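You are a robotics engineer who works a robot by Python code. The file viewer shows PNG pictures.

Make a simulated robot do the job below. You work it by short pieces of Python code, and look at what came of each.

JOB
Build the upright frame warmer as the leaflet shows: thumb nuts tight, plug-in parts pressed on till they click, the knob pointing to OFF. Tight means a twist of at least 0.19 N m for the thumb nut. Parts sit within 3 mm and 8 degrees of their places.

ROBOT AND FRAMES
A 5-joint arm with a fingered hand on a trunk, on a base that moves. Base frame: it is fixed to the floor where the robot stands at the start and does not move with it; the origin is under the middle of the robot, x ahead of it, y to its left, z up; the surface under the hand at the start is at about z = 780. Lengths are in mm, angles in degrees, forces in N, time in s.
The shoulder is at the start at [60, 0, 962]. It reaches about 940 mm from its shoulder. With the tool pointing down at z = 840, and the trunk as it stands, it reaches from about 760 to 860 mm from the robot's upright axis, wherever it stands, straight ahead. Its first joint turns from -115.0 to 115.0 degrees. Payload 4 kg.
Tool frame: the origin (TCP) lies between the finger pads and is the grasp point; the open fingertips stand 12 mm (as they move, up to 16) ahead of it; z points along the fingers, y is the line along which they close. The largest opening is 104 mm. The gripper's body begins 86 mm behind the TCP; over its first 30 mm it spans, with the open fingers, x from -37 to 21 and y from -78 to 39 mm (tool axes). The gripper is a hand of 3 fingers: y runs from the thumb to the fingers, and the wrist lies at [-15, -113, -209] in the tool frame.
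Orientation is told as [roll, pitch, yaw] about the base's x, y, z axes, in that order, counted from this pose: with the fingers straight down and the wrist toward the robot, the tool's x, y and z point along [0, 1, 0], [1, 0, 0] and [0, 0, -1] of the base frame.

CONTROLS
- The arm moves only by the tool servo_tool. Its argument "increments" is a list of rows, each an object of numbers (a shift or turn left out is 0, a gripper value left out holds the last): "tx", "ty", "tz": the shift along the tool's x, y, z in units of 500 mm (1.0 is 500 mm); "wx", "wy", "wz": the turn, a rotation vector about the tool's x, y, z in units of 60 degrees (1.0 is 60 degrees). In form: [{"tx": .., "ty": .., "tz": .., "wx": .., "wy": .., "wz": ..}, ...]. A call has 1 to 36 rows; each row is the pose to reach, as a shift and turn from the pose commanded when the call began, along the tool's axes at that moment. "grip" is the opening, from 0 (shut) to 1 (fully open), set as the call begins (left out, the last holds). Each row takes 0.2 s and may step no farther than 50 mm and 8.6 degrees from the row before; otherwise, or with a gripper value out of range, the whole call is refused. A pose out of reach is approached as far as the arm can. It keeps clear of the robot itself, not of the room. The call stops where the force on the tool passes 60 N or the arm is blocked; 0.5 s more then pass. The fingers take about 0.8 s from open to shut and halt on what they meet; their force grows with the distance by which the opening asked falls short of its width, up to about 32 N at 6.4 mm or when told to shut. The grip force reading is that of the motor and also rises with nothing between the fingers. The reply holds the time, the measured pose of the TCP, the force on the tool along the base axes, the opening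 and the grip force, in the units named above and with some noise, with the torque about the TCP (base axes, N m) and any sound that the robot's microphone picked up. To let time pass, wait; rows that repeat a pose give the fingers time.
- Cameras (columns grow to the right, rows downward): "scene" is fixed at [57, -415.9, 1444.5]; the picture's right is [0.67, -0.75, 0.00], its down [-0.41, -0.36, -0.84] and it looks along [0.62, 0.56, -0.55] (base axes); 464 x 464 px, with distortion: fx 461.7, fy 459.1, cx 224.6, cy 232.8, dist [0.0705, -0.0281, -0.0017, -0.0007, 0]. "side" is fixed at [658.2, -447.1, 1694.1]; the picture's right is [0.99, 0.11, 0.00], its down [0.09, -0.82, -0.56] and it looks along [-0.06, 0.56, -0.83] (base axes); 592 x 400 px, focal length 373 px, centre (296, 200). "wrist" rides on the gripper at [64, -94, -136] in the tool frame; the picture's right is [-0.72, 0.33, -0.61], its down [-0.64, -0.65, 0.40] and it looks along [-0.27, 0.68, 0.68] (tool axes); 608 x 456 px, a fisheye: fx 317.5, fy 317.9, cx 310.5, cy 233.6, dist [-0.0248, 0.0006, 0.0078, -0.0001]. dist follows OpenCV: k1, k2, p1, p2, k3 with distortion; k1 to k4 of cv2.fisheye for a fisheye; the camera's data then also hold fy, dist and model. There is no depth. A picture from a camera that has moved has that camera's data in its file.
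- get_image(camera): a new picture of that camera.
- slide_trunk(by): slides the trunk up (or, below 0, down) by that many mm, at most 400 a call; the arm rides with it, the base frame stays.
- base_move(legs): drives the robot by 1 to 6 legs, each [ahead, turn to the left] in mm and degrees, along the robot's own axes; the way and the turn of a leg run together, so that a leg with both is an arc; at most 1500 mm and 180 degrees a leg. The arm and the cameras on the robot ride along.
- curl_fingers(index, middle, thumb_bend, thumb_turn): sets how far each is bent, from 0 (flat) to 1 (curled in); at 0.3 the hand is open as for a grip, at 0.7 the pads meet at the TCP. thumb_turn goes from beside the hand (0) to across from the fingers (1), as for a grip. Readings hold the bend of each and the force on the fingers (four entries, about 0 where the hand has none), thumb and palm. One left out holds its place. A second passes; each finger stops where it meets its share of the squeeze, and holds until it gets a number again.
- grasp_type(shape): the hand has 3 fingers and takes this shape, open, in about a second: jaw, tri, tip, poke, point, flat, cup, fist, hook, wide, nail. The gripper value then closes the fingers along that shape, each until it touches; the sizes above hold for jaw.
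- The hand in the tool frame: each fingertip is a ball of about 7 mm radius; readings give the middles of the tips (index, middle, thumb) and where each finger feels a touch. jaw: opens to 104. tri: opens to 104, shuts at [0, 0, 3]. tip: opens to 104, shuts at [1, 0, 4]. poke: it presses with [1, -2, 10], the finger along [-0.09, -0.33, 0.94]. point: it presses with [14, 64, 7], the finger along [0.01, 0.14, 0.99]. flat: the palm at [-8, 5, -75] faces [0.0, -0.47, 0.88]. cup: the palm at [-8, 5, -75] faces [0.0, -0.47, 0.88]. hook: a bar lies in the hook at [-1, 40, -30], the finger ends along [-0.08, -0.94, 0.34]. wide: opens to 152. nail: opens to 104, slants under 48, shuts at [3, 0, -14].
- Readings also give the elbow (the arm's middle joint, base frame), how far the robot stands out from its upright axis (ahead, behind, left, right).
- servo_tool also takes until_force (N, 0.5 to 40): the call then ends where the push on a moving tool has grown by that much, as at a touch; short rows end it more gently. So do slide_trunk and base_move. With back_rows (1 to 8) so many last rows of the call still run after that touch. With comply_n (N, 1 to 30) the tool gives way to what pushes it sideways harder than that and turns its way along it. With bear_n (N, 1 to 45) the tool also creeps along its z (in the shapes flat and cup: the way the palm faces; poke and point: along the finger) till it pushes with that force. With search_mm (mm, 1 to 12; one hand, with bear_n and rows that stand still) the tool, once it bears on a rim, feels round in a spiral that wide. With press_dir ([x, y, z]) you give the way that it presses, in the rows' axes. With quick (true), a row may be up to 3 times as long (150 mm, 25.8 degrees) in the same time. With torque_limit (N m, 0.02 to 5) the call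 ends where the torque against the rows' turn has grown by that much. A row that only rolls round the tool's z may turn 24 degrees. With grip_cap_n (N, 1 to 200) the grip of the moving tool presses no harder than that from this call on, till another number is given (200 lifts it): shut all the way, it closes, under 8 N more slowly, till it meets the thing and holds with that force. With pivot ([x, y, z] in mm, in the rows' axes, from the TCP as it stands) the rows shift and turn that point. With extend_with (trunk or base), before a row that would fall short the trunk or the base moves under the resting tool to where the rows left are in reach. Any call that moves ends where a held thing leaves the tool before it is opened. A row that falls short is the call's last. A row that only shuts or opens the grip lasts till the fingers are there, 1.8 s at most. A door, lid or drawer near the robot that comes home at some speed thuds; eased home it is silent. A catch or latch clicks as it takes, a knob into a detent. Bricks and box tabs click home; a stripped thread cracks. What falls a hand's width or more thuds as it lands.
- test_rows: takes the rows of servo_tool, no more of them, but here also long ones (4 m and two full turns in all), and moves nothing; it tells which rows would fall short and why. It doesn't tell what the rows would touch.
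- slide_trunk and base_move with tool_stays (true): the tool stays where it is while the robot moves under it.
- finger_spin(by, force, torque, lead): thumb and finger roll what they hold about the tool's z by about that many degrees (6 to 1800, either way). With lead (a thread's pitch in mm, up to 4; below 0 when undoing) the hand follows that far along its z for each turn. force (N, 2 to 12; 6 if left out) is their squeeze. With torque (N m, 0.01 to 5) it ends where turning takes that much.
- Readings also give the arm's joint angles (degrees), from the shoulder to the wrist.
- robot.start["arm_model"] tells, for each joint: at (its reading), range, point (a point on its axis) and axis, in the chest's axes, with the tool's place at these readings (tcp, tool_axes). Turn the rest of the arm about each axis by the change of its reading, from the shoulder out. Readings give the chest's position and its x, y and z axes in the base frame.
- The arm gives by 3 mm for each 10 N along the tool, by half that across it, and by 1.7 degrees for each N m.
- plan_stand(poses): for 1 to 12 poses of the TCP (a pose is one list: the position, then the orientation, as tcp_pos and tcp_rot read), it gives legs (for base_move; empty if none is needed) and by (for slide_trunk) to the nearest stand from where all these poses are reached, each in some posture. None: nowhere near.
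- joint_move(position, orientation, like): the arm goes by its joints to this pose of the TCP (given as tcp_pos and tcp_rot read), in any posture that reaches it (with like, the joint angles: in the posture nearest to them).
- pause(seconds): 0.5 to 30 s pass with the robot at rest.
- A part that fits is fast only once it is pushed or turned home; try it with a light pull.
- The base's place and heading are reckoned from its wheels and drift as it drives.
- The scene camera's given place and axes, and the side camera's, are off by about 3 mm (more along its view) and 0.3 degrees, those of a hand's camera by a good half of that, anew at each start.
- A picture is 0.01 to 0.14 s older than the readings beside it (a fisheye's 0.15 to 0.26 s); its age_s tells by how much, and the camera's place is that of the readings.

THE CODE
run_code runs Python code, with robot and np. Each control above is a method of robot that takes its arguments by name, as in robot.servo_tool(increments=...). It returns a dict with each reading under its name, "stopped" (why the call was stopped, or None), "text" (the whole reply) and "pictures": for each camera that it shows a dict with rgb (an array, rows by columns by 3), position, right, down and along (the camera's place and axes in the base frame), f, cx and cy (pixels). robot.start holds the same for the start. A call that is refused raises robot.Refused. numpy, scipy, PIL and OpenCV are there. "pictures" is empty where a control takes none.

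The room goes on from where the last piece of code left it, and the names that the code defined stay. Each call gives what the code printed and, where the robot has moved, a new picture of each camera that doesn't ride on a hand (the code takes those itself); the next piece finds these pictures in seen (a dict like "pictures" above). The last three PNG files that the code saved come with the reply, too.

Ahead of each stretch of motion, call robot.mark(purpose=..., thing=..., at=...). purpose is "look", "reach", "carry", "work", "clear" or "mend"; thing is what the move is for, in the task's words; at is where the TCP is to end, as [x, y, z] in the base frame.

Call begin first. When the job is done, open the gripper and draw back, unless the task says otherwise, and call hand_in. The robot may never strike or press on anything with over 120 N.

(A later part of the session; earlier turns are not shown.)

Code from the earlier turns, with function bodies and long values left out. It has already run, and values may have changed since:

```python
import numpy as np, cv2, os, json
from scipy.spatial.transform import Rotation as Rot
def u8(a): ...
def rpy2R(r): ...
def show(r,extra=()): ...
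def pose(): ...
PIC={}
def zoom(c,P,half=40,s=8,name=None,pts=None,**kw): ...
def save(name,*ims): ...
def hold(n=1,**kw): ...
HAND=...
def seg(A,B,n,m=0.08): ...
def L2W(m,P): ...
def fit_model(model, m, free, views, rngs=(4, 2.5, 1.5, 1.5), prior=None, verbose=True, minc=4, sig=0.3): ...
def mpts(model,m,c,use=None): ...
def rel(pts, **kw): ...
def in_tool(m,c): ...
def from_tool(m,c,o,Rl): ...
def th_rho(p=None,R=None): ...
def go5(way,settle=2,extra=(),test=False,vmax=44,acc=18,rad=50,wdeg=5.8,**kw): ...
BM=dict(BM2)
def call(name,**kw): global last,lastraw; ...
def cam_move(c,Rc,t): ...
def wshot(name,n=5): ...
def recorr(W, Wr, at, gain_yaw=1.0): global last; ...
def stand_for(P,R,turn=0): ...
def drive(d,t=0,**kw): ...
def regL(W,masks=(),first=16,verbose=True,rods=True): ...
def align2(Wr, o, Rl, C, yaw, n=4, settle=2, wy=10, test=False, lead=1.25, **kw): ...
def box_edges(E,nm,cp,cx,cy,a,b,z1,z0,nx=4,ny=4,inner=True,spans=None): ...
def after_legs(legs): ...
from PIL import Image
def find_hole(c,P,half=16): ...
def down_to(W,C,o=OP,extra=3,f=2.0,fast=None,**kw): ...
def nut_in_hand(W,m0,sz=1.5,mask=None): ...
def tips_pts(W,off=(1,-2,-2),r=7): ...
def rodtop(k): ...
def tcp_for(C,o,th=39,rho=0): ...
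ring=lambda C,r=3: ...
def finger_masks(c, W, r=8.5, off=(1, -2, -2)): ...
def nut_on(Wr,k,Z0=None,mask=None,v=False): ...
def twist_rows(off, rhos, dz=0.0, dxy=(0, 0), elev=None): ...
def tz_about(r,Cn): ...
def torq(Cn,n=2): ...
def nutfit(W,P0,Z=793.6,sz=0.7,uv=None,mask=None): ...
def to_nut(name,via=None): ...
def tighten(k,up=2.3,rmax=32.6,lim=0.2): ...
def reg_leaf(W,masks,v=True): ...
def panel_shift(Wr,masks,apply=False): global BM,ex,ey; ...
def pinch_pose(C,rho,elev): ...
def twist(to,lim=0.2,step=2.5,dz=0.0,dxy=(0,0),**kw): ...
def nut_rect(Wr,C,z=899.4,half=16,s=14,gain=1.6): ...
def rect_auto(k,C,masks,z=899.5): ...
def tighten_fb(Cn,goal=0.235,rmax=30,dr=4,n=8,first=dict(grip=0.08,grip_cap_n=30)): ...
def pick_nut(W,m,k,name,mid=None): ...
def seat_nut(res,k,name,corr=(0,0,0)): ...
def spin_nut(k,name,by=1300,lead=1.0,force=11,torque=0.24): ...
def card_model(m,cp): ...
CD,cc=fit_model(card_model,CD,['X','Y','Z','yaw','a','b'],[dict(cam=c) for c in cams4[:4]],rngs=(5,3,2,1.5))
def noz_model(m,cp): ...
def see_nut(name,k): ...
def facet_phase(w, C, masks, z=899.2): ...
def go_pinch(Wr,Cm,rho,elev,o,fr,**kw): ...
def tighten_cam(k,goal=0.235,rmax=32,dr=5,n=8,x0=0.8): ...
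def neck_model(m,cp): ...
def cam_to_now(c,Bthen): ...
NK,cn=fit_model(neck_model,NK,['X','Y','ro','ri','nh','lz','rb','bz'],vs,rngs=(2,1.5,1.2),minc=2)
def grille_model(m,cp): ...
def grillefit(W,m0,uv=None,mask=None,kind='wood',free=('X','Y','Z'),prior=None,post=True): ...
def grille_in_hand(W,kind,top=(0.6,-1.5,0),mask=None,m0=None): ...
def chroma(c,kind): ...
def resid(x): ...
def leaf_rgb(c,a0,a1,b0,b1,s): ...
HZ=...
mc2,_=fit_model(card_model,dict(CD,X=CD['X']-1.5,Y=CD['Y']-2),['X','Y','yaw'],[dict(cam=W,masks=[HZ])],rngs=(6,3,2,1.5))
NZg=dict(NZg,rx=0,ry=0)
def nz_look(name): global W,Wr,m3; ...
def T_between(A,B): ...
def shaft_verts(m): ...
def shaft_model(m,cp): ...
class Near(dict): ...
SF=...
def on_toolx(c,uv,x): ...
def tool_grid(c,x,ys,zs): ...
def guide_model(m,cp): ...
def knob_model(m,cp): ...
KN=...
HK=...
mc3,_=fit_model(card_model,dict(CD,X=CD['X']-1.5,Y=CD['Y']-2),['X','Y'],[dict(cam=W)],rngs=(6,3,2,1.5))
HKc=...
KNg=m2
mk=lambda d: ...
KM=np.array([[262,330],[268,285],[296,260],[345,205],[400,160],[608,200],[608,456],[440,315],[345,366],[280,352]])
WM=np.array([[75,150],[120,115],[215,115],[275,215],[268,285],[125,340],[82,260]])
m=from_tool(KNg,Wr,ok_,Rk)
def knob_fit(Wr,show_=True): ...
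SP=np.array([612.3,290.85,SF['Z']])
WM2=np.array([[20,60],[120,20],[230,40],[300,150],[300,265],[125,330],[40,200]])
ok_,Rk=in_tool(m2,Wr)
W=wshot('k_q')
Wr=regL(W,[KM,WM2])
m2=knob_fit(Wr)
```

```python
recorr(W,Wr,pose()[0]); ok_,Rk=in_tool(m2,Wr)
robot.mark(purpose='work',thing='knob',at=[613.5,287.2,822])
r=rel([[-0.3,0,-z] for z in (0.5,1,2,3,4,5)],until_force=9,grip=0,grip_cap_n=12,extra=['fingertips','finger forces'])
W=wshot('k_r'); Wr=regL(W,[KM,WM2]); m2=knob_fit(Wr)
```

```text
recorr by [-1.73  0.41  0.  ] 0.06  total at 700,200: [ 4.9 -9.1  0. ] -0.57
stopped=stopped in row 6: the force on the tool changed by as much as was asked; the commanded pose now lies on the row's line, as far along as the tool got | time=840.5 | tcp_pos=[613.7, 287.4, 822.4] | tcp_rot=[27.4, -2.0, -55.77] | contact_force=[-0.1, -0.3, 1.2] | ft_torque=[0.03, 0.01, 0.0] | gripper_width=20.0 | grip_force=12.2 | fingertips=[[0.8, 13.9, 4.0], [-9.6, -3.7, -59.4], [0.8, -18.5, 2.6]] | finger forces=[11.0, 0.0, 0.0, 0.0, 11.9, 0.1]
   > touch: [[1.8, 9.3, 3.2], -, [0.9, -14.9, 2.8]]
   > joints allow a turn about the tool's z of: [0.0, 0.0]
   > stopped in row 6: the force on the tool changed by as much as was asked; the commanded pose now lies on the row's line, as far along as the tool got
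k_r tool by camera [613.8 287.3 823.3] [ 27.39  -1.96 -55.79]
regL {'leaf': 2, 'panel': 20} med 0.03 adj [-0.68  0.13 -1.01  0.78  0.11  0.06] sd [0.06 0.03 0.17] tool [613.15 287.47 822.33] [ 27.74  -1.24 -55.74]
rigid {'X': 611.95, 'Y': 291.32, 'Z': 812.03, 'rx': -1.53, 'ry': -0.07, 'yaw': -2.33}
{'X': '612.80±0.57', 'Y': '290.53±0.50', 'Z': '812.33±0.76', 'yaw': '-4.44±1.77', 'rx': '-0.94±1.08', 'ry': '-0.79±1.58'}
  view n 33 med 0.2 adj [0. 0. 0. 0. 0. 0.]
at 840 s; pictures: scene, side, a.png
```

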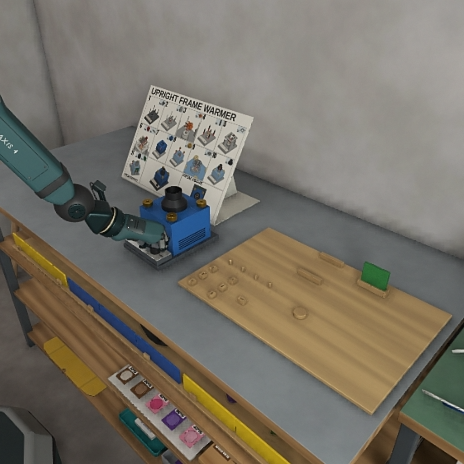

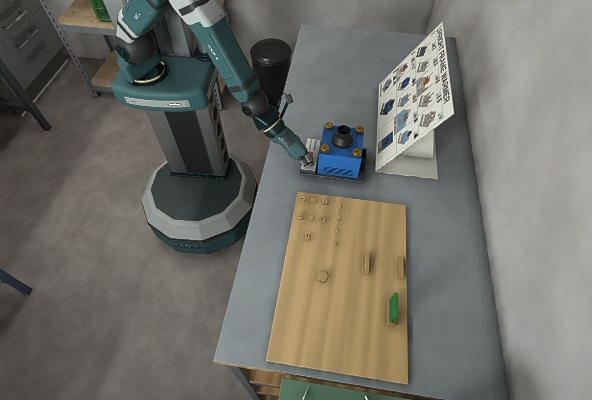

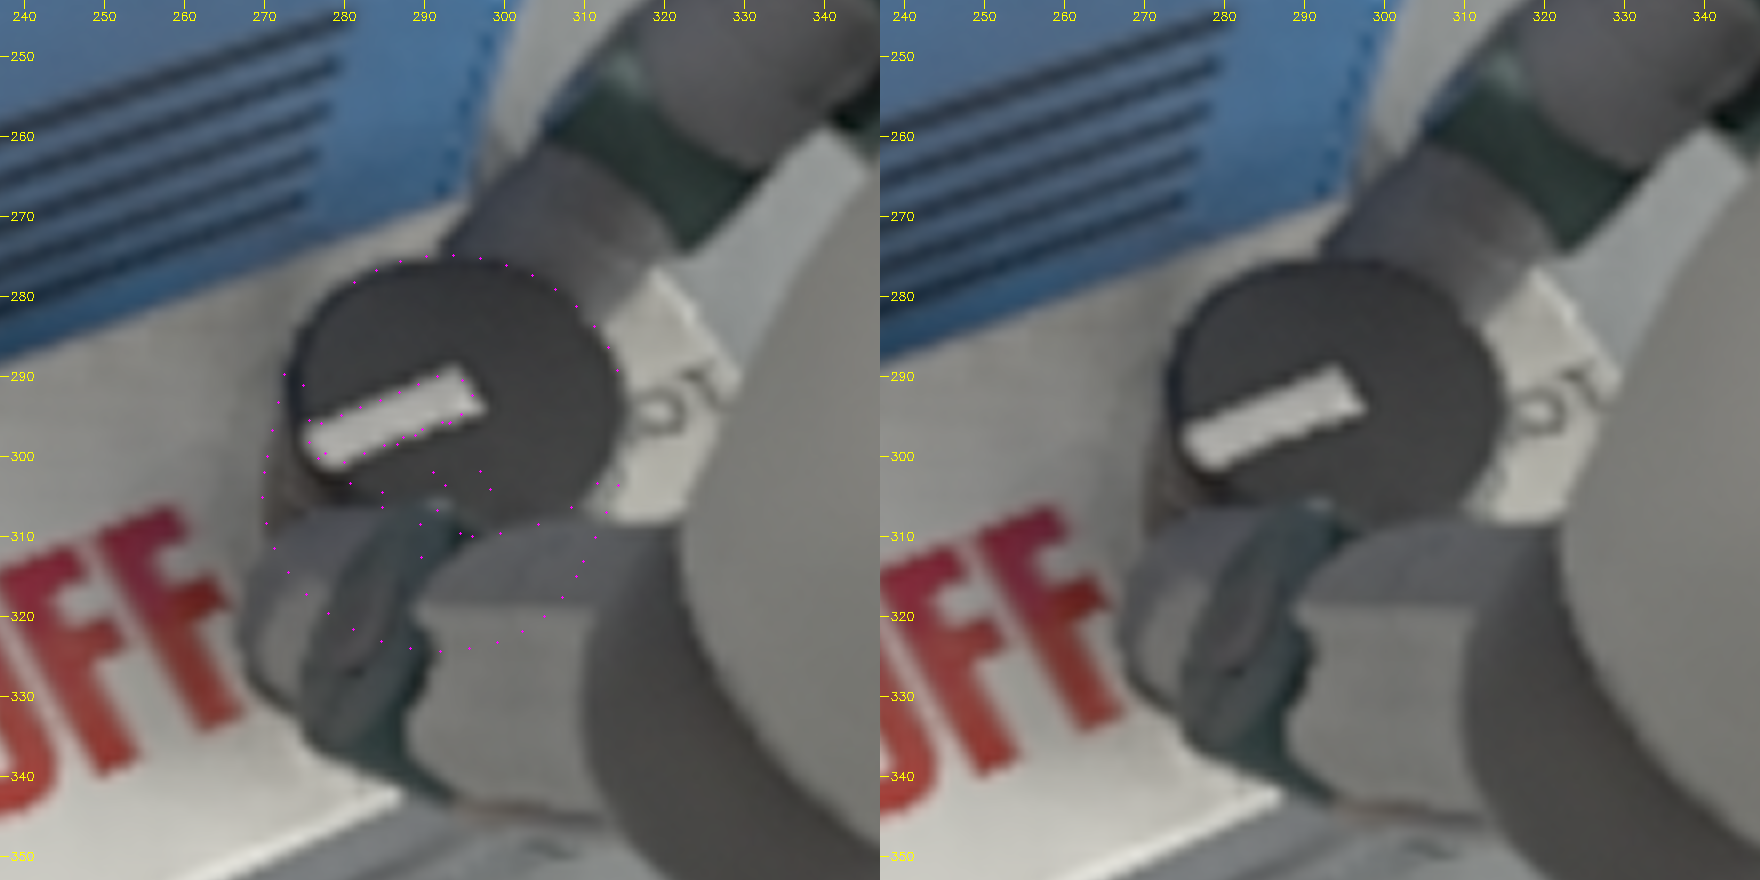

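```python
r=rel([[0,0,-z] for z in (1.5,3,4.5,6,7,8)],until_force=17,extra=['fingertips','finger forces'])
W=wshot('k_s'); Wr=regL(W,[KM,WM2]); m2=knob_fit(Wr)
```

```text
stopped=None | time=842.1 | tcp_pos=[611.9, 288.4, 820.9] | tcp_rot=[27.6, -1.9, -55.87] | contact_force=[-5.0, -2.2, 17.6] | ft_torque=[0.24, 0.18, 0.05] | gripper_width=18.8 | grip_force=12.5 | fingertips=[[1.3, 15.1, 3.9], [-9.6, -3.7, -59.4], [2.2, -17.2, 2.0]] | finger forces=[12.2, 0.0, 0.1, 0.1, 25.6, 0.1]
   > touch: [[1.4, 11.2, 3.2], -, [-1.0, -15.6, 6.6]]
   > joints allow a turn about the tool's z of: [0.0, 0.0]
k_s tool by camera [611.8 289.  821.2] [ 27.56  -1.85 -55.94]
regL {'leaf': 2, 'panel': 20} med 0.036 adj [ 0.57 -1.2   0.57  0.58  0.12  0.09] sd [0.06 0.03 0.16] tool [612.33 287.77 821.75] [ 27.78  -1.31 -55.86]
rigid {'X': 611.15, 'Y': 291.62, 'Z': 811.44, 'rx': -1.55, 'ry': -0.15, 'yaw': -2.45}
{'X': '610.37±0.69', 'Y': '292.01±0.60', 'Z': '811.46±0.79', 'yaw': '-1.14±2.89', 'rx': '-0.56±1.50', 'ry': '-0.80±1.79'}
  view n 16 med 0.23 adj [0. 0. 0. 0. 0. 0.]
at 842 s; pictures: scene, side, a.png
```

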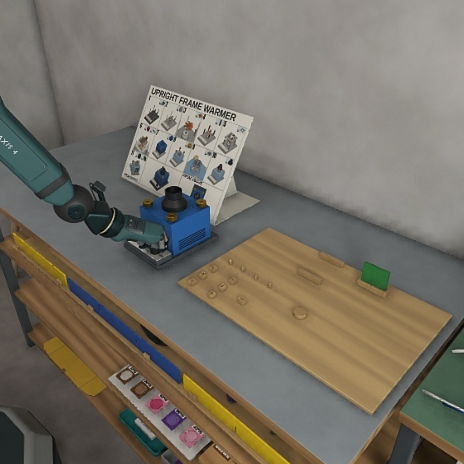

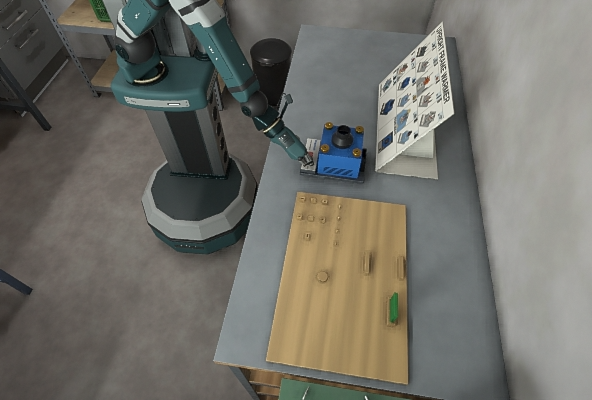

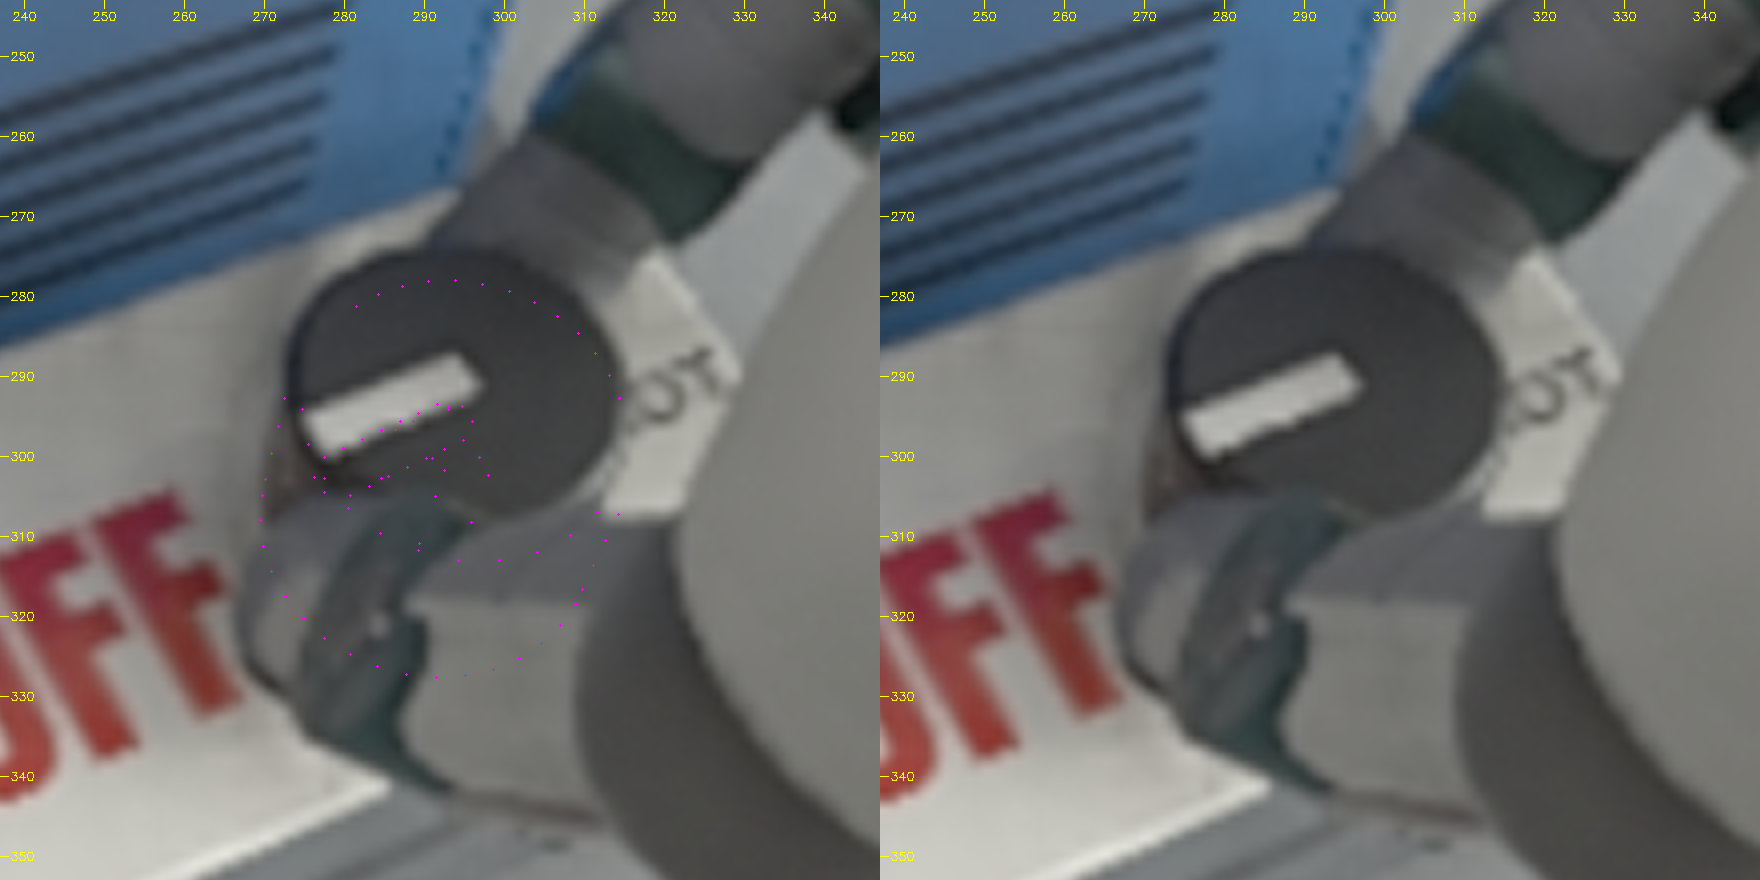

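```python
r=rel([[0,0,4],[0,0,8]])
r=hold(1,grip=0.3)
p,R=pose(); yh=R[:,1]*[1,1,0]; yh/=np.linalg.norm(yh)
r=rel([[0,0,5],[0,0,14],[0,0,20],[0,0,20],[0,0,20]],extra=['fingertips'])
W=wshot('k_t'); Wr=regL(W,[KM,WM2])
KS=dict(KN,X=SP[0],Y=SP[1],Z=812.5,yaw=BM['yaw'],rx=0,ry=0)
HKo=np.array([[260,335],[266,320],[282,314],[296,318],[320,312],[335,270],[400,225],[608,200],[608,456],[440,315],[345,372],[318,361],[300,362],[280,358],[262,348]])
m2,_=fit_model(knob_model,KS,['Z','yaw'],[dict(cam=Wr,masks=[HKo])],rngs=(2,1.5,1.2))
save('a.png',zoom(Wr,[SP[0],SP[1],825],half=55,s=8,gamma=0.6,pts=np.vstack([mpts(knob_model,m2,Wr),tips_pts(Wr)])),zoom(Wr,[SP[0],SP[1],825],half=55,s=8,gamma=0.6))
```

```text
stopped=None | time=842.9 | tcp_pos=[612.7, 287.2, 823.0] | tcp_rot=[27.4, -1.8, -55.77] | contact_force=[0.5, -0.2, 0.4] | ft_torque=[0.02, 0.03, 0.01] | gripper_width=18.4 | grip_force=5.4
   > touch: [[1.1, 10.6, 3.0], -, [0.6, -13.9, 3.0]]
   > joints allow a turn about the tool's z of: [0.0, 0.0]
stopped=None | time=844.2 | tcp_pos=[612.4, 287.7, 823.8] | tcp_rot=[27.4, -2.0, -55.97] | contact_force=[0.8, -1.4, 2.4] | ft_torque=[0.06, 0.05, 0.02] | gripper_width=33.0 | grip_force=0.0 | fingertips=[[-0.3, 22.9, 3.5], [-8.8, -5.0, -48.2], [0.9, -25.7, 3.7]] | finger forces=[0.1, 0.1, 0.1, 0.0, 3.1, 0.1]
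   > mean force: [0.13, -0.48, 1.55]
   > touch: [-, -, [-5.2, -28.7, 12.4]]
   > joints allow a turn about the tool's z of: [0.0, 0.0]
stopped=None | time=845.3 | tcp_pos=[613.9, 287.5, 841.4] | tcp_rot=[27.4, -2.0, -55.97] | contact_force=[0.4, -0.4, 0.0] | ft_torque=[0.01, -0.01, -0.02] | gripper_width=31.4 | grip_force=0.0 | fingertips=[[-0.3, 22.9, 3.5], [-8.5, -3.5, -47.4], [-0.2, -23.3, 3.3]]
   > mean force: [0.18, -0.13, -0.01]
   > joints allow a turn about the tool's z of: [0.0, 0.0]
k_t tool by camera [611.5 286.4 843.2] [ 27.31  -1.91 -55.81]
regL {'leaf': 2, 'panel': 22} med 0.044 adj [ 1.01  0.51 -0.55 -0.21 -0.08 -0.28] sd [0.07 0.08 0.16] tool [612.46 286.92 842.61] [ 27.25  -2.13 -56.08]
{'Z': '813.64±0.23', 'yaw': '-0.25±1.61'}
  view n 35 med 0.23 adj [0. 0. 0. 0. 0. 0.]
at 845 s; pictures: scene, side, a.png
```

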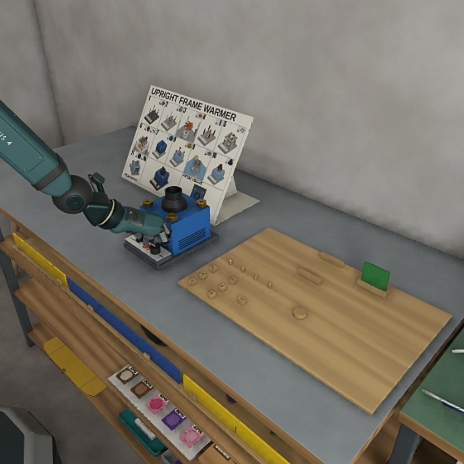

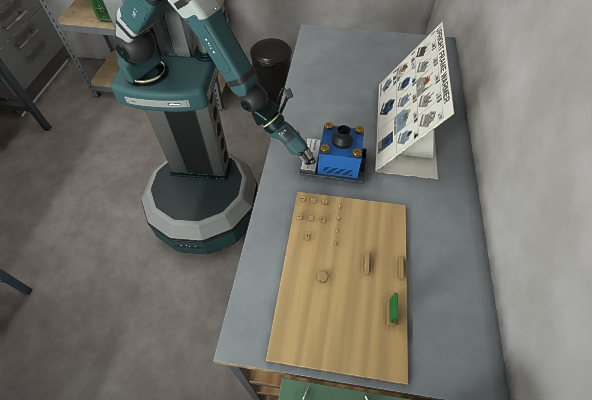

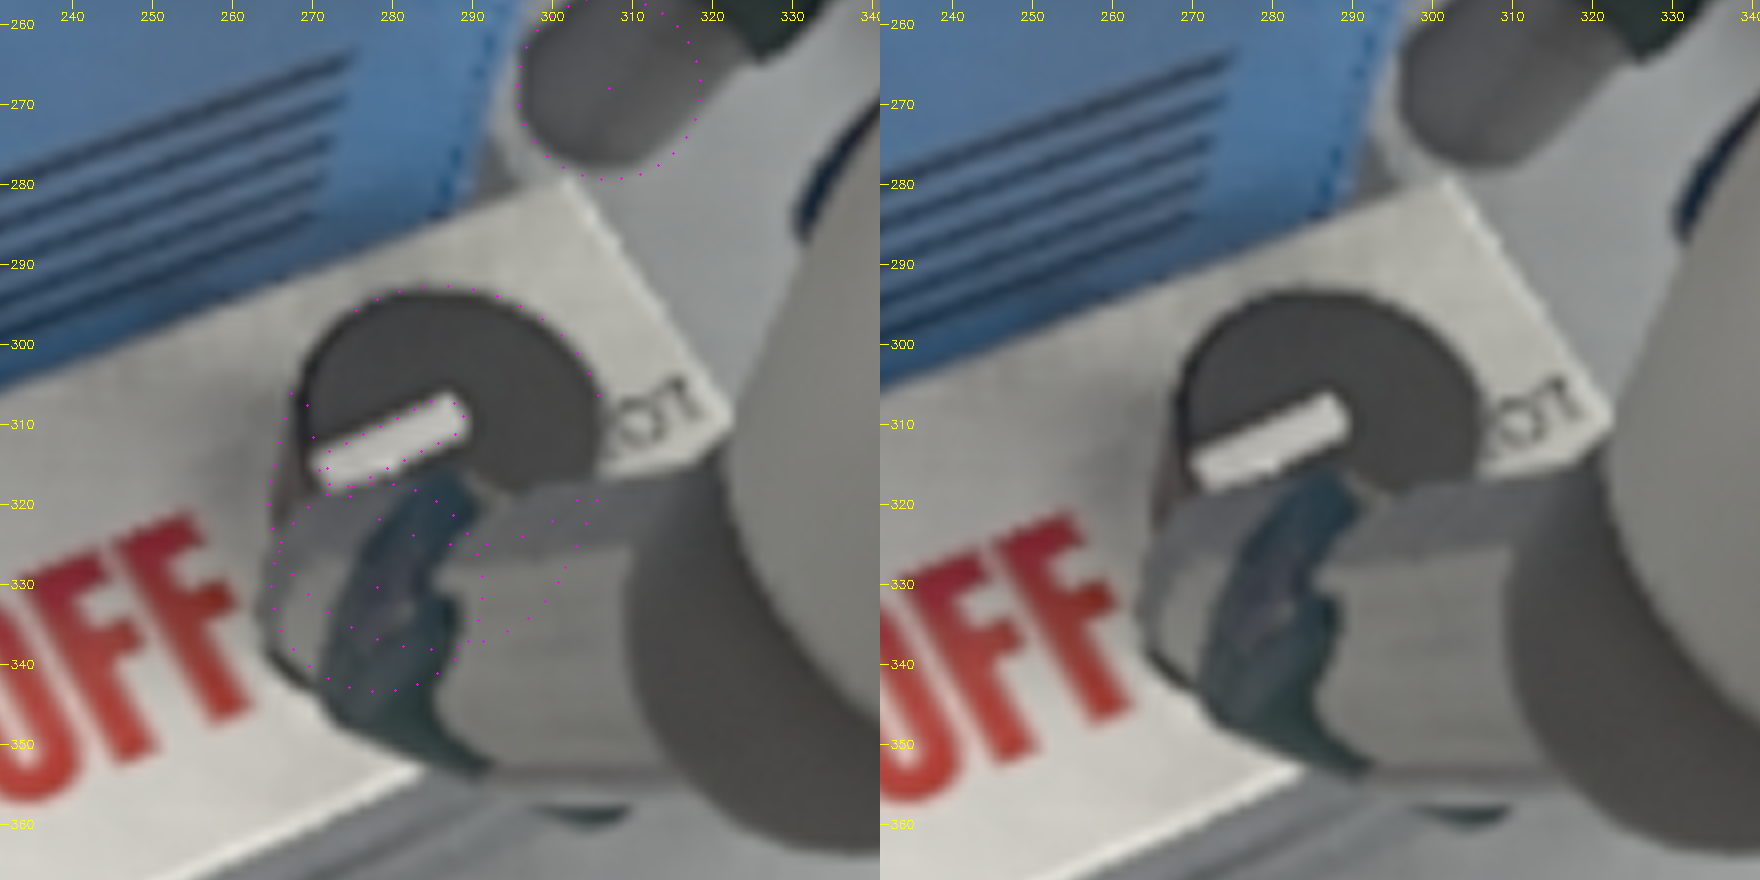

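```python
recorr(W,Wr,pose()[0])
s=yh*7
r=rel([s*0.3+[0,0,2],s*0.7+[0,0,2.5],s+[0,0,2],s+[0,0,1]],grip=0,grip_cap_n=8,extra=['fingertips','finger forces'])
r=rel([[0,0,-z] for z in (2,4,6,8,10,12,14)],until_force=20,extra=['fingertips','finger forces'])
W=wshot('k_u'); Wr=regL(W,[KM,WM2])
save('a.png',zoom(Wr,[SP[0],SP[1],825],half=55,s=8,gamma=0.6,pts=np.vstack([mpts(knob_model,dict(KS,Z=811.6),Wr),tips_pts(Wr)])),zoom(Wr,[SP[0],SP[1],825],half=55,s=8,gamma=0.6))
```

```text
recorr by [1.03 0.49 0.  ] -0.28  total at 700,200: [ 5.5 -9.   0. ] -0.84
stopped=None | time=846.6 | tcp_pos=[618.5, 282.7, 843.5] | tcp_rot=[27.2, -2.0, -56.24] | contact_force=[0.5, -0.2, -0.3] | ft_torque=[0.03, 0.02, -0.02] | gripper_width=0.0 | grip_force=0.0 | fingertips=[[2.3, 3.5, 3.7], [-9.9, -2.9, -47.7], [0.5, -10.5, 2.5]] | finger forces=[0.0, 0.1, 0.0, 0.1, 0.0, 0.1]
   > joints allow a turn about the tool's z of: [0.0, 0.0]
stopped=stopped in row 7: the force on the tool changed by as much as was asked; the commanded pose now lies on the row's line, as far along as the tool got | time=848.7 | tcp_pos=[618.8, 281.5, 840.0] | tcp_rot=[27.3, -2.2, -56.24] | contact_force=[1.3, -0.6, 4.3] | ft_torque=[0.0, 0.03, 0.02] | gripper_width=0.0 | grip_force=8.3 | fingertips=[[2.5, 3.3, 4.9], [-9.0, -1.8, -56.7], [-0.7, -6.8, 3.3]] | finger forces=[0.0, 0.0, 0.1, 0.1, 0.0, 0.0]
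   > joints allow a turn about the tool's z of: [0.0, 0.0]
   > heard: snap
   > stopped in row 7: the force on the tool changed by as much as was asked; the commanded pose now lies on the row's line, as far along as the tool got
k_u tool by camera [619.2 280.9 839. ] [ 27.24  -1.97 -56.23]
regL {'leaf': 2, 'panel': 24} med 0.028 adj [-1.74  0.37  0.6  -0.01  0.06  0.04] sd [0.08 0.09 0.18] tool [617.48 281.26 839.58] [ 27.19  -1.94 -56.19]
at 849 s; pictures: scene, side, a.png
```

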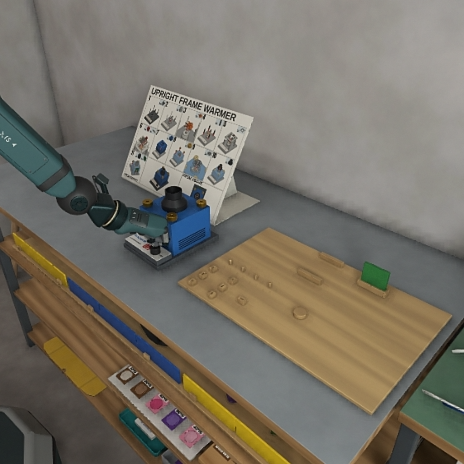

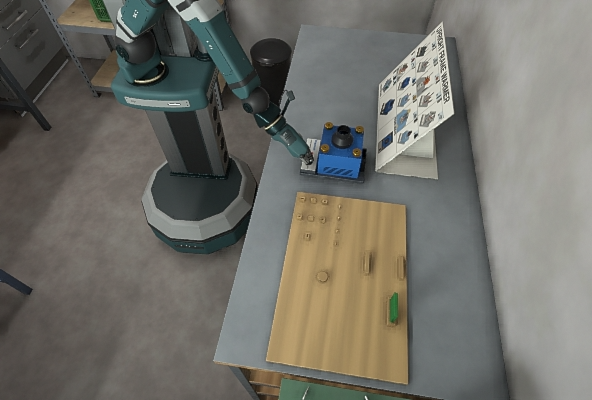

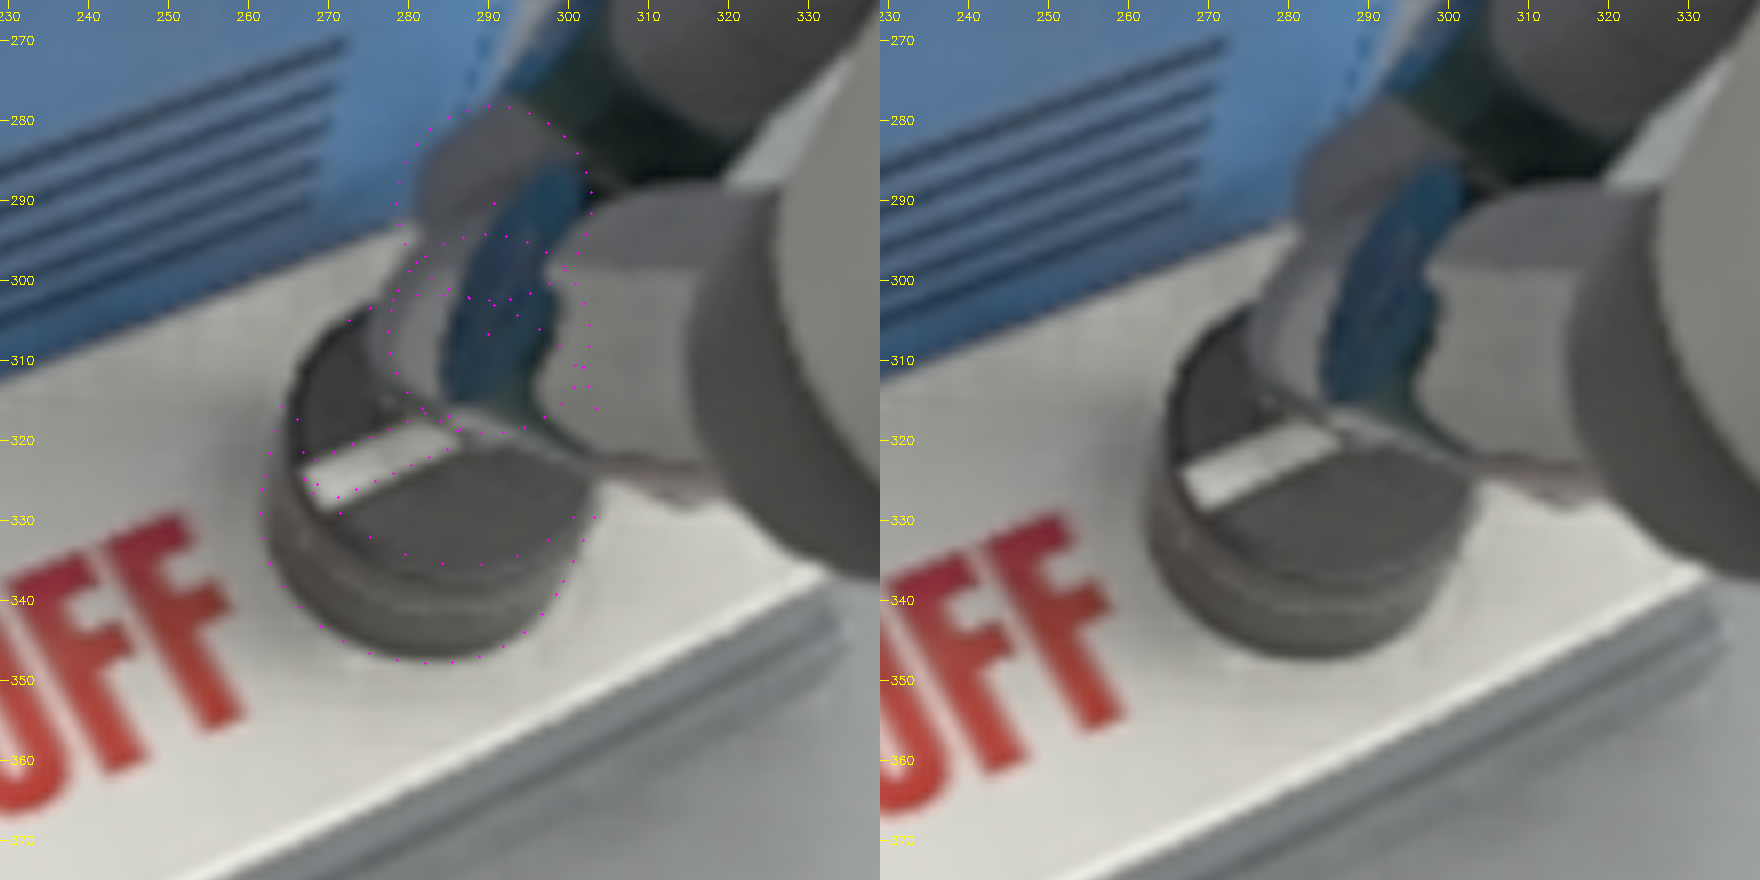

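```python
recorr(W,Wr,pose()[0])
robot.mark(purpose='clear',thing='knob',at=[585,285,905])
p=pose()[0]; t0=th_rho()
way=[[p[0]-8,p[1],p[2]+25,*t0],[590,285,900,39.5,0]]
r=go5(way)
W=wshot('k_v'); Image.fromarray(u8(W['rgb'])).save('b.png')
OC=np.array([1.0,-2.5,1.7])
Cc=np.array([850.9,-141.5,CD['Z']-4]); Rc_=Rot.from_euler('z',-2.6,degrees=True).as_matrix()@rpy2R([0,-2.2,0]); Pc=Cc-Rc_@OC
d,tr,H0,S2=stand_for(Pc,Rc_,10); print(d,tr,H0,S2,after_legs([[d,10]])[2])
```

```text
recorr by [-1.73  0.37  0.  ] 0.04  total at 700,200: [ 3.8 -8.6  0. ] -0.81
stopped=None | time=851.4 | tcp_pos=[590.1, 284.6, 897.7] | tcp_rot=[0.0, -2.7, -25.11] | contact_force=[0.1, 0.8, 1.2] | ft_torque=[0.0, 0.01, 0.02] | gripper_width=0.0 | grip_force=8.8
   > mean force: [0.17, -0.2, -0.15]
   > joints allow a turn about the tool's z of: [0.0, 0.0]
k_v tool by camera [588.6 284.3 897.9] [ -0.02  -2.58 -24.98]
644.9942806531736 [39.2  0. ] [761.10275095 373.75913052 847.44635943] [ 142.8426601 -125.3637922 1032.9      ] (np.float64(131.33349955291024), np.float64(-66.47797706622885), np.float64(-78.94102198014977))
at 851 s; pictures: scene, side, b.png
```

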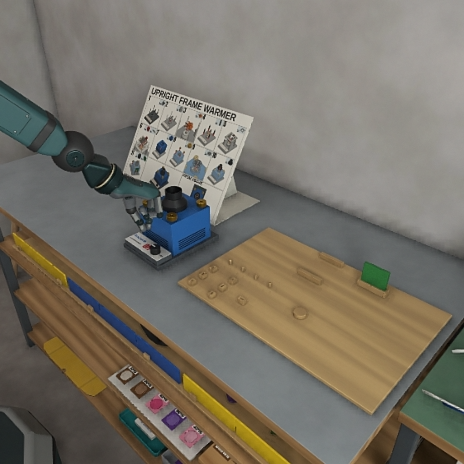

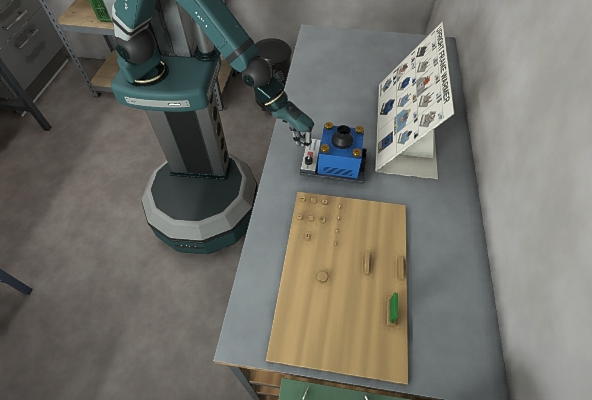

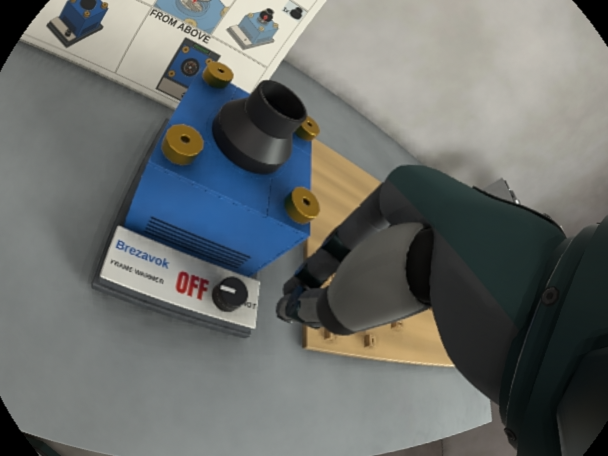

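```python
WM3=np.array([[125,225],[160,120],[200,55],[300,70],[325,130],[320,230],[255,275]]); KMk=np.array([[208,275],[250,275],[250,315],[208,315]])
Wl=reg_leaf(W,[HAND,WM3]); x=panel_shift(Wl,[HAND,WM3,KMk])
Wr=regL(W,[HAND,WM3,KMk])
m2,_=fit_model(knob_model,dict(KS,Z=811.6),['X','Y','Z','yaw'],[dict(cam=Wr)],rngs=(2,1.5,1.2))
m2b,_=fit_model(knob_model,dict(KS,Z=811.6),['Z','yaw'],[dict(cam=Wr)],rngs=(2,1.5,1.2))
mz,_=fit_model(noz_model,dict(NZg,X=NK['X'],Y=NK['Y'],Z=885.3,rx=0,ry=0),['X','Y','Z'],[dict(cam=Wr)],rngs=(2,1.5,1.2))
save('a.png',zoom(Wr,[SP[0],SP[1],820],half=50,s=8,gamma=0.7,pts=mpts(knob_model,m2b,Wr)),zoom(Wr,[NK['X'],NK['Y'],905],half=65,s=6,gamma=0.7,pts=mpts(noz_model,mz,Wr)))
d,tr,H0,S2=stand_for(Pc,Rc_,7); print(d,tr,H0,S2,after_legs([[d,7]])[2])
```

```text
regL {'leaf': 24} med 0.018 adj [ 0.26  0.1  -0.56 -0.07 -0.13  0.05] sd [0.26 0.7  1.62] tool [588.91 284.44 897.3 ] [ -0.03  -2.73 -24.93]
panel n 22 shift [-0.27  0.55  0.07] res 0.042
regL {'leaf': 24, 'panel': 22} med 0.039 adj [ 0.6  -0.3   0.24 -0.04  0.05  0.12] sd [0.04 0.05 0.18] tool [589.25 284.04 898.1 ] [ -0.08  -2.55 -24.86]
{'X': '611.70±0.57', 'Y': '291.37±0.61', 'Z': '813.36±1.38', 'yaw': '-1.02±1.67'}
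  view n 61 med 0.12 adj [0. 0. 0. 0. 0. 0.]
{'Z': '812.05±0.22', 'yaw': '-0.83±1.53'}
  view n 61 med 0.14 adj [0. 0. 0. 0. 0. 0.]
{'X': '706.43±0.38', 'Y': '319.92±0.17', 'Z': '886.13±0.31'}
  view n 85 med 0.17 adj [0. 0. 0. 0. 0. 0.]
641.5693395267433 [39.2  0. ] [787.36014461 407.05134558 847.44635943] [ 122.71448396 -124.44977707 1032.9       ] (np.float64(114.30294175861832), np.float64(-65.0423199761982), np.float64(-81.94102198014977))
at 851 s; pictures: a.png
```

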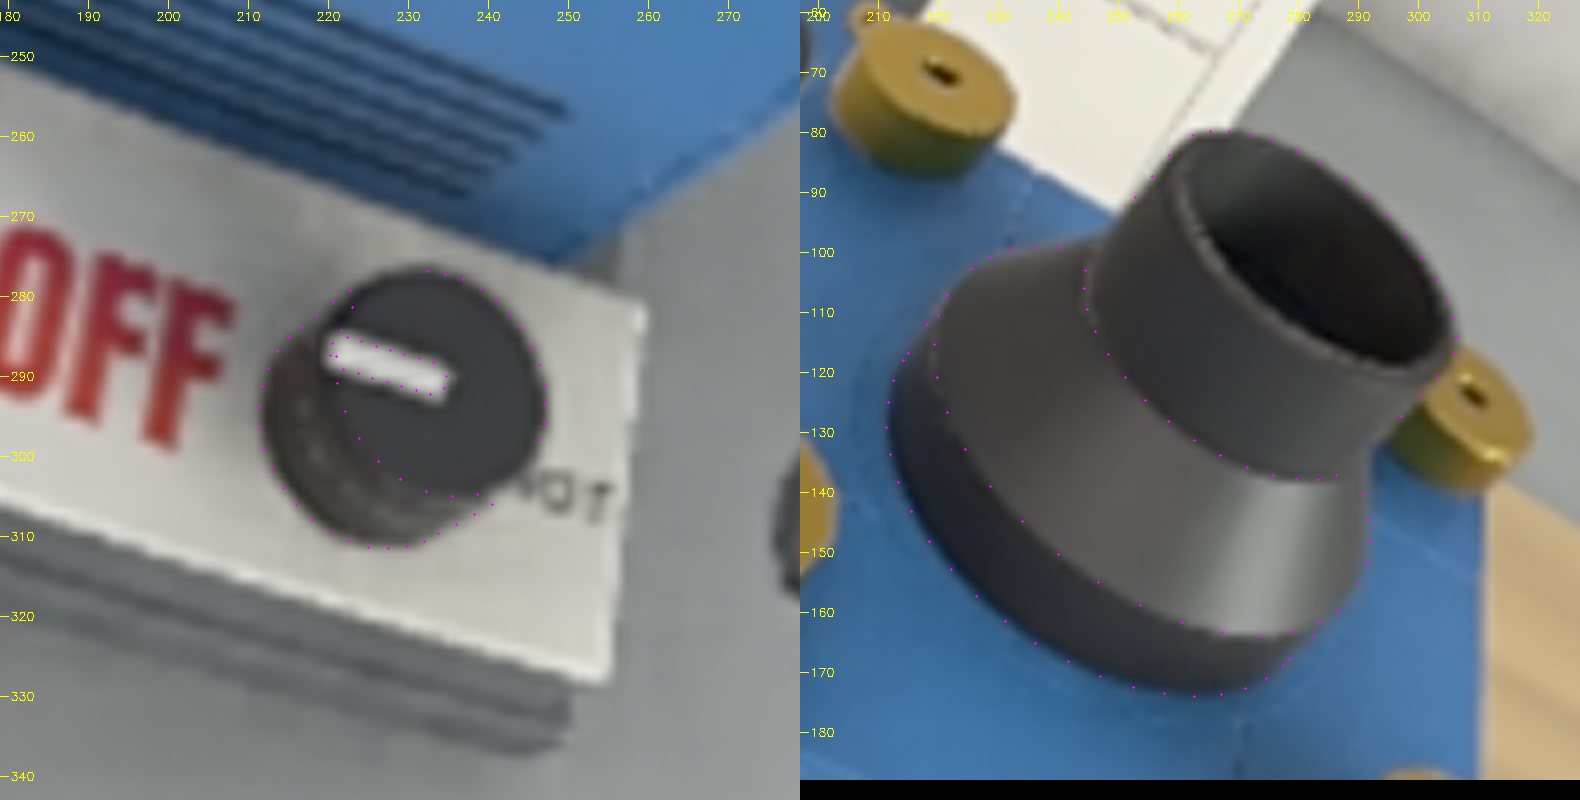

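```python
recorr(W,Wr,pose()[0])
robot.mark(purpose='reach',thing='card',at=[float(x) for x in Pc])
d,tr,H0,S2=stand_for(Pc,Rc_,7); r=drive(d,7); print(pose()[0])
r=call('grasp_type',shape='tri'); show(r)
way=[[Pc[0]-12,Pc[1]-6,897,39.2,0],[Pc[0],Pc[1],Pc[2]+30,39.2,0]]
r=go5(way,grip=0.3,extra=['fingertips'])
W=wshot('c_h'); Image.fromarray(u8(W['rgb'])).save('b.png')
```

```text
recorr by [ 0.59 -0.29  0.  ] 0.12  total at 700,200: [ 4.6 -8.6  0. ] -0.69
stopped=None | time=855.6 | tcp_pos=[668.8, -278.1, 896.9] | tcp_rot=[0.0, -2.7, -17.59] | contact_force=[-0.8, 0.5, -0.2] | ft_torque=[0.0, 0.01, 0.0] | gripper_width=0.0 | grip_force=8.0 | robot x, y, heading=[113.5, -57.1, -81.1]
shoulder [ 118.2 -118.2 1031.9]
[ 668.8 -278.1  896.9]
stopped=None | time=856.5 | tcp_pos=[668.8, -278.1, 896.9] | tcp_rot=[0.0, -2.7, -17.59] | contact_force=[0.0, 0.6, 0.2] | ft_torque=[-0.02, 0.0, 0.01] | gripper_width=96.1 | grip_force=0.1
stopped=None | time=858.8 | tcp_pos=[854.0, -141.4, 877.2] | tcp_rot=[0.2, -2.1, -3.39] | contact_force=[-0.4, -0.9, -0.8] | ft_torque=[0.03, -0.01, -0.01] | gripper_width=31.4 | grip_force=0.1 | fingertips=[[8.9, 21.5, 4.6], [-9.1, 22.5, 4.8], [0.2, -23.5, 3.3]]
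   > mean force: [0.49, 0.02, -0.44]
   > joints allow a turn about the tool's z of: [0.0, 0.0]
c_h tool by camera [ 853.3 -141.5  878.4] [ 0.4  -2.06 -3.43]
at 859 s; pictures: scene, side, b.png
```

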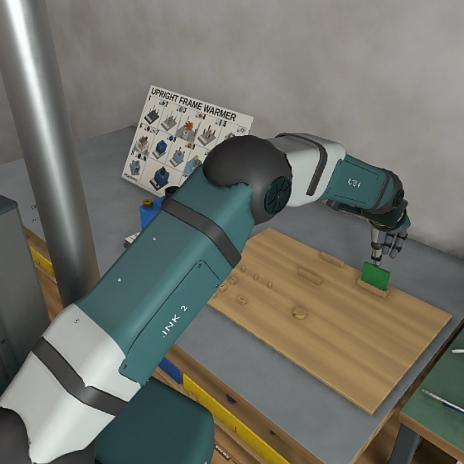

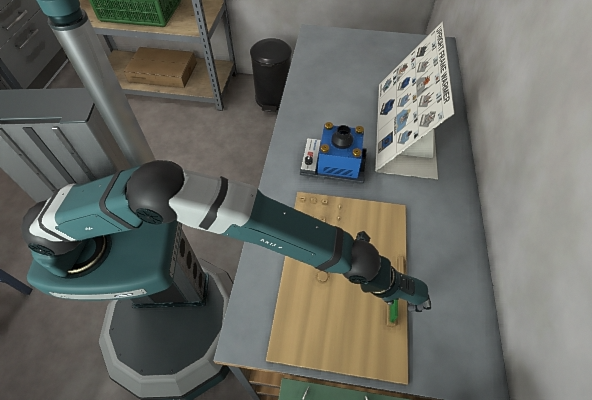

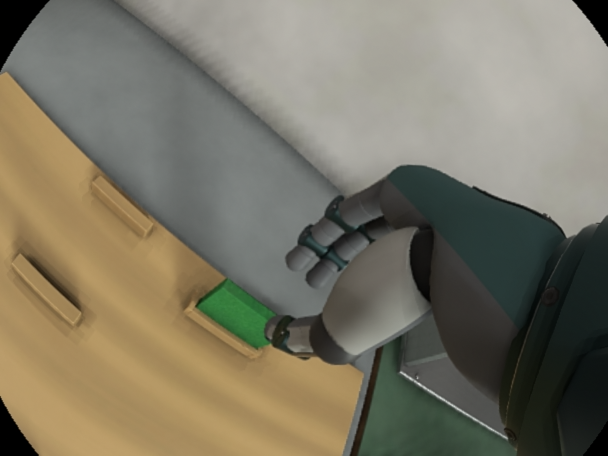

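```python
def green(c):
    im=np.asarray(c['rgb'],np.float32); s=im.sum(2)+30; g=(2*im[...,1]-im[...,0]-im[...,2])/s*300+40
    return dict(c,rgb=np.repeat(g[...,None],3,2))
def card_model2(m,cp):
    E={}; box_edges(E,'c',cp,0,0,m['a'],m['b'],0,-m['L'],nx=3,ny=12)
    for k in list(E):
        if k.startswith('cvert'): P=E[k][0]; E[k]=seg((*P[0,:2],-m['L']),(*P[0,:2],0),10,0.08)
    return E
HC=np.array([[262,335],[266,320],[280,312],[294,316],[318,312],[330,285],[310,290],[284,264],[300,225],[345,183],[390,160],[608,200],[608,456],[510,456],[440,315],[345,370],[305,364],[270,352]])
m=dict(CD,X=851,Y=-141.5,L=48.5)
m,_=fit_model(card_model2,m,['X','Y','yaw'],[dict(cam=W,masks=[HC],skip=('cbot',))],rngs=(5,3,2,1.5))
CDw=m
vs=[dict(cam=W,masks=[HC],st=0.5,sr=0.05)]
for k,mm,mk_ in (('z_h',mc2,HZ),('k_h',mc3,HK)): vs.append(dict(cam=PIC[k],masks=[mk_],st=1.0,sr=0.1,adj=np.r_[m['X']-mm['X'],m['Y']-mm['Y'],0,0,0,0]))
m5,cams=fit_model(card_model2,m,['X','Y','Z','yaw','a','b','L'],vs,rngs=(3,2,1.5,1.2))
save('a.png',*[zoom(c,[m['X'],m['Y'],828],half=h_,s=325/h_,gamma=0.8,pts=mpts(card_model2,m5,c)) for c,h_ in zip(cams,(55,65,45))])
```

```text
{'X': '848.23±0.29', 'Y': '-137.67±0.19', 'yaw': '-2.82±1.48'}
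  view n 26 med 0.25 adj [0. 0. 0. 0. 0. 0.]
{'X': '848.60±0.94', 'Y': '-141.84±0.66', 'Z': '850.28±1.29', 'yaw': '-2.59±0.27', 'a': '3.71±0.08', 'b': '27.62±0.23', 'L': '49.34±0.44'}
  view n 26 med 0.2 adj [ 0.61 -0.01  0.2   0.   -0.01 -0.  ]
  view n 62 med 0.11 adj [-1.65  1.5  -0.51 -0.02 -0.01  0.03]
  view n 62 med 0.14 adj [-0.77 -1.47 -0.3   0.    0.01 -0.04]
at 859 s; pictures: a.png
```

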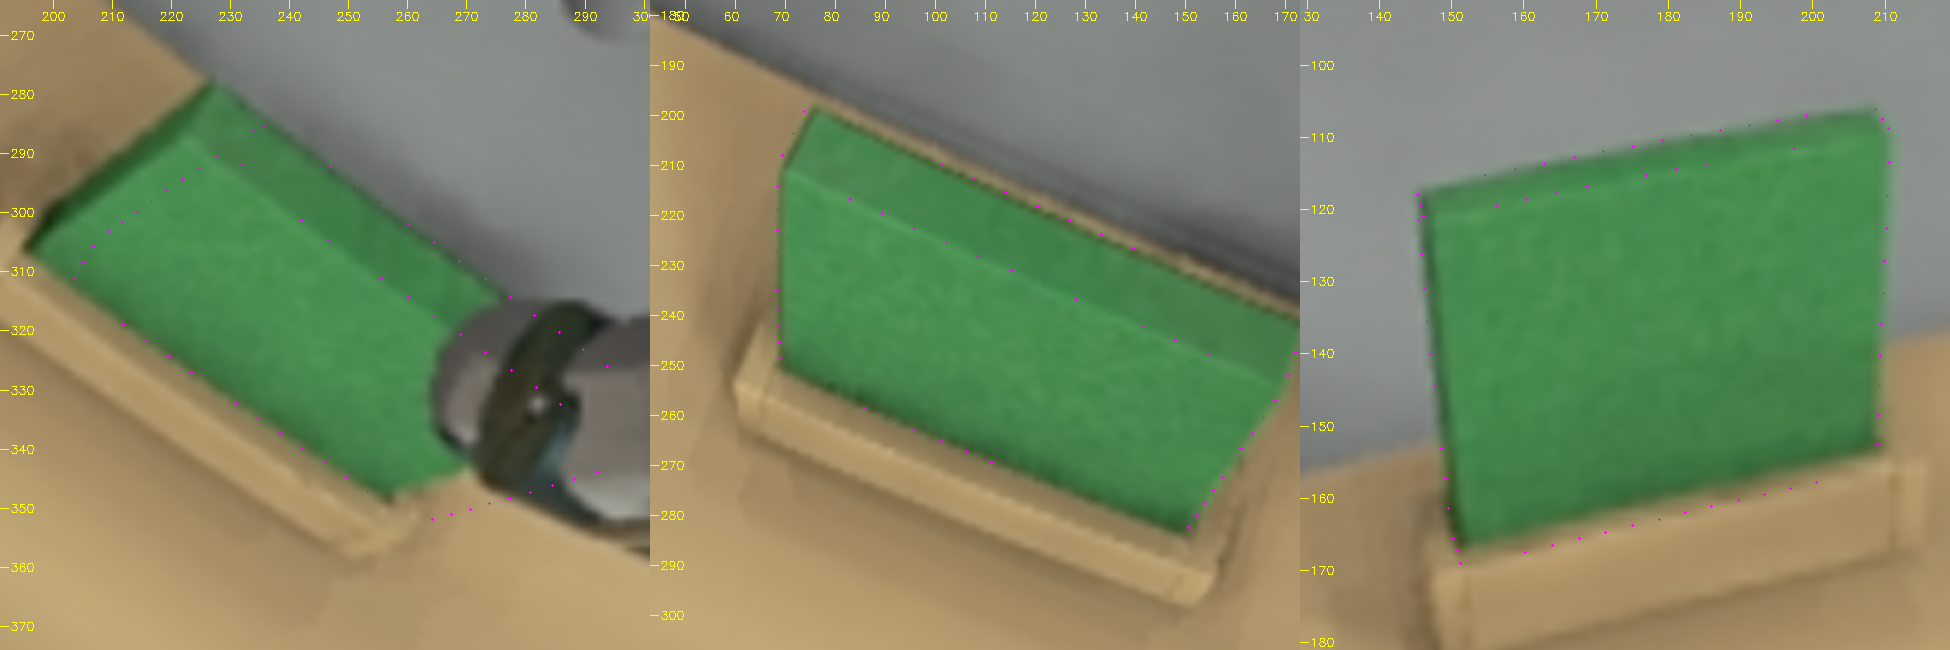

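```python
m=dict(CDw,a=3.7,b=27.65)
m,_=fit_model(card_model2,m,['X','Y','yaw'],[dict(cam=W,masks=[HC],skip=('cbot',))],rngs=(2,1.5,1.2))
vs=[dict(cam=W,masks=[HC],st=0.3,sr=0.05,skip=('cbot',))]
for k,mm,mk_ in (('z_h',mc2,HZ),('k_h',mc3,HK)): vs.append(dict(cam=cam_move(PIC[k],np.eye(3),np.array([m['X']-mm['X'],m['Y']-mm['Y'],0])),masks=[mk_],st=1.5,sr=0.1,skip=('cbot',)))
m5,cams=fit_model(card_model2,m,['X','Y','Z','yaw','a','b'],vs,rngs=(2,1.5,1.2))
save('a.png',*[zoom(c,[m['X'],m['Y'],828],half=h_,s=325/h_,gamma=0.8,pts=mpts(card_model2,m5,c)) for c,h_ in zip(cams,(55,65,45))])
```

```text
{'X': '848.57±0.22', 'Y': '-137.71±0.19', 'yaw': '-1.96±1.05'}
  view n 22 med 0.18 adj [0. 0. 0. 0. 0. 0.]
{'X': '848.23±1.13', 'Y': '-137.76±0.74', 'Z': '850.10±1.85', 'yaw': '-2.59±0.33', 'a': '3.73±0.08', 'b': '27.77±0.30'}
  view n 24 med 0.15 adj [ 0.01  0.01 -0.01 -0.    0.   -0.  ]
  view n 49 med 0.14 adj [-0.15 -0.16  0.09 -0.01 -0.01  0.  ]
  view n 48 med 0.13 adj [-0.   -0.09  0.2   0.01 -0.01 -0.  ]
at 859 s; pictures: a.png
```

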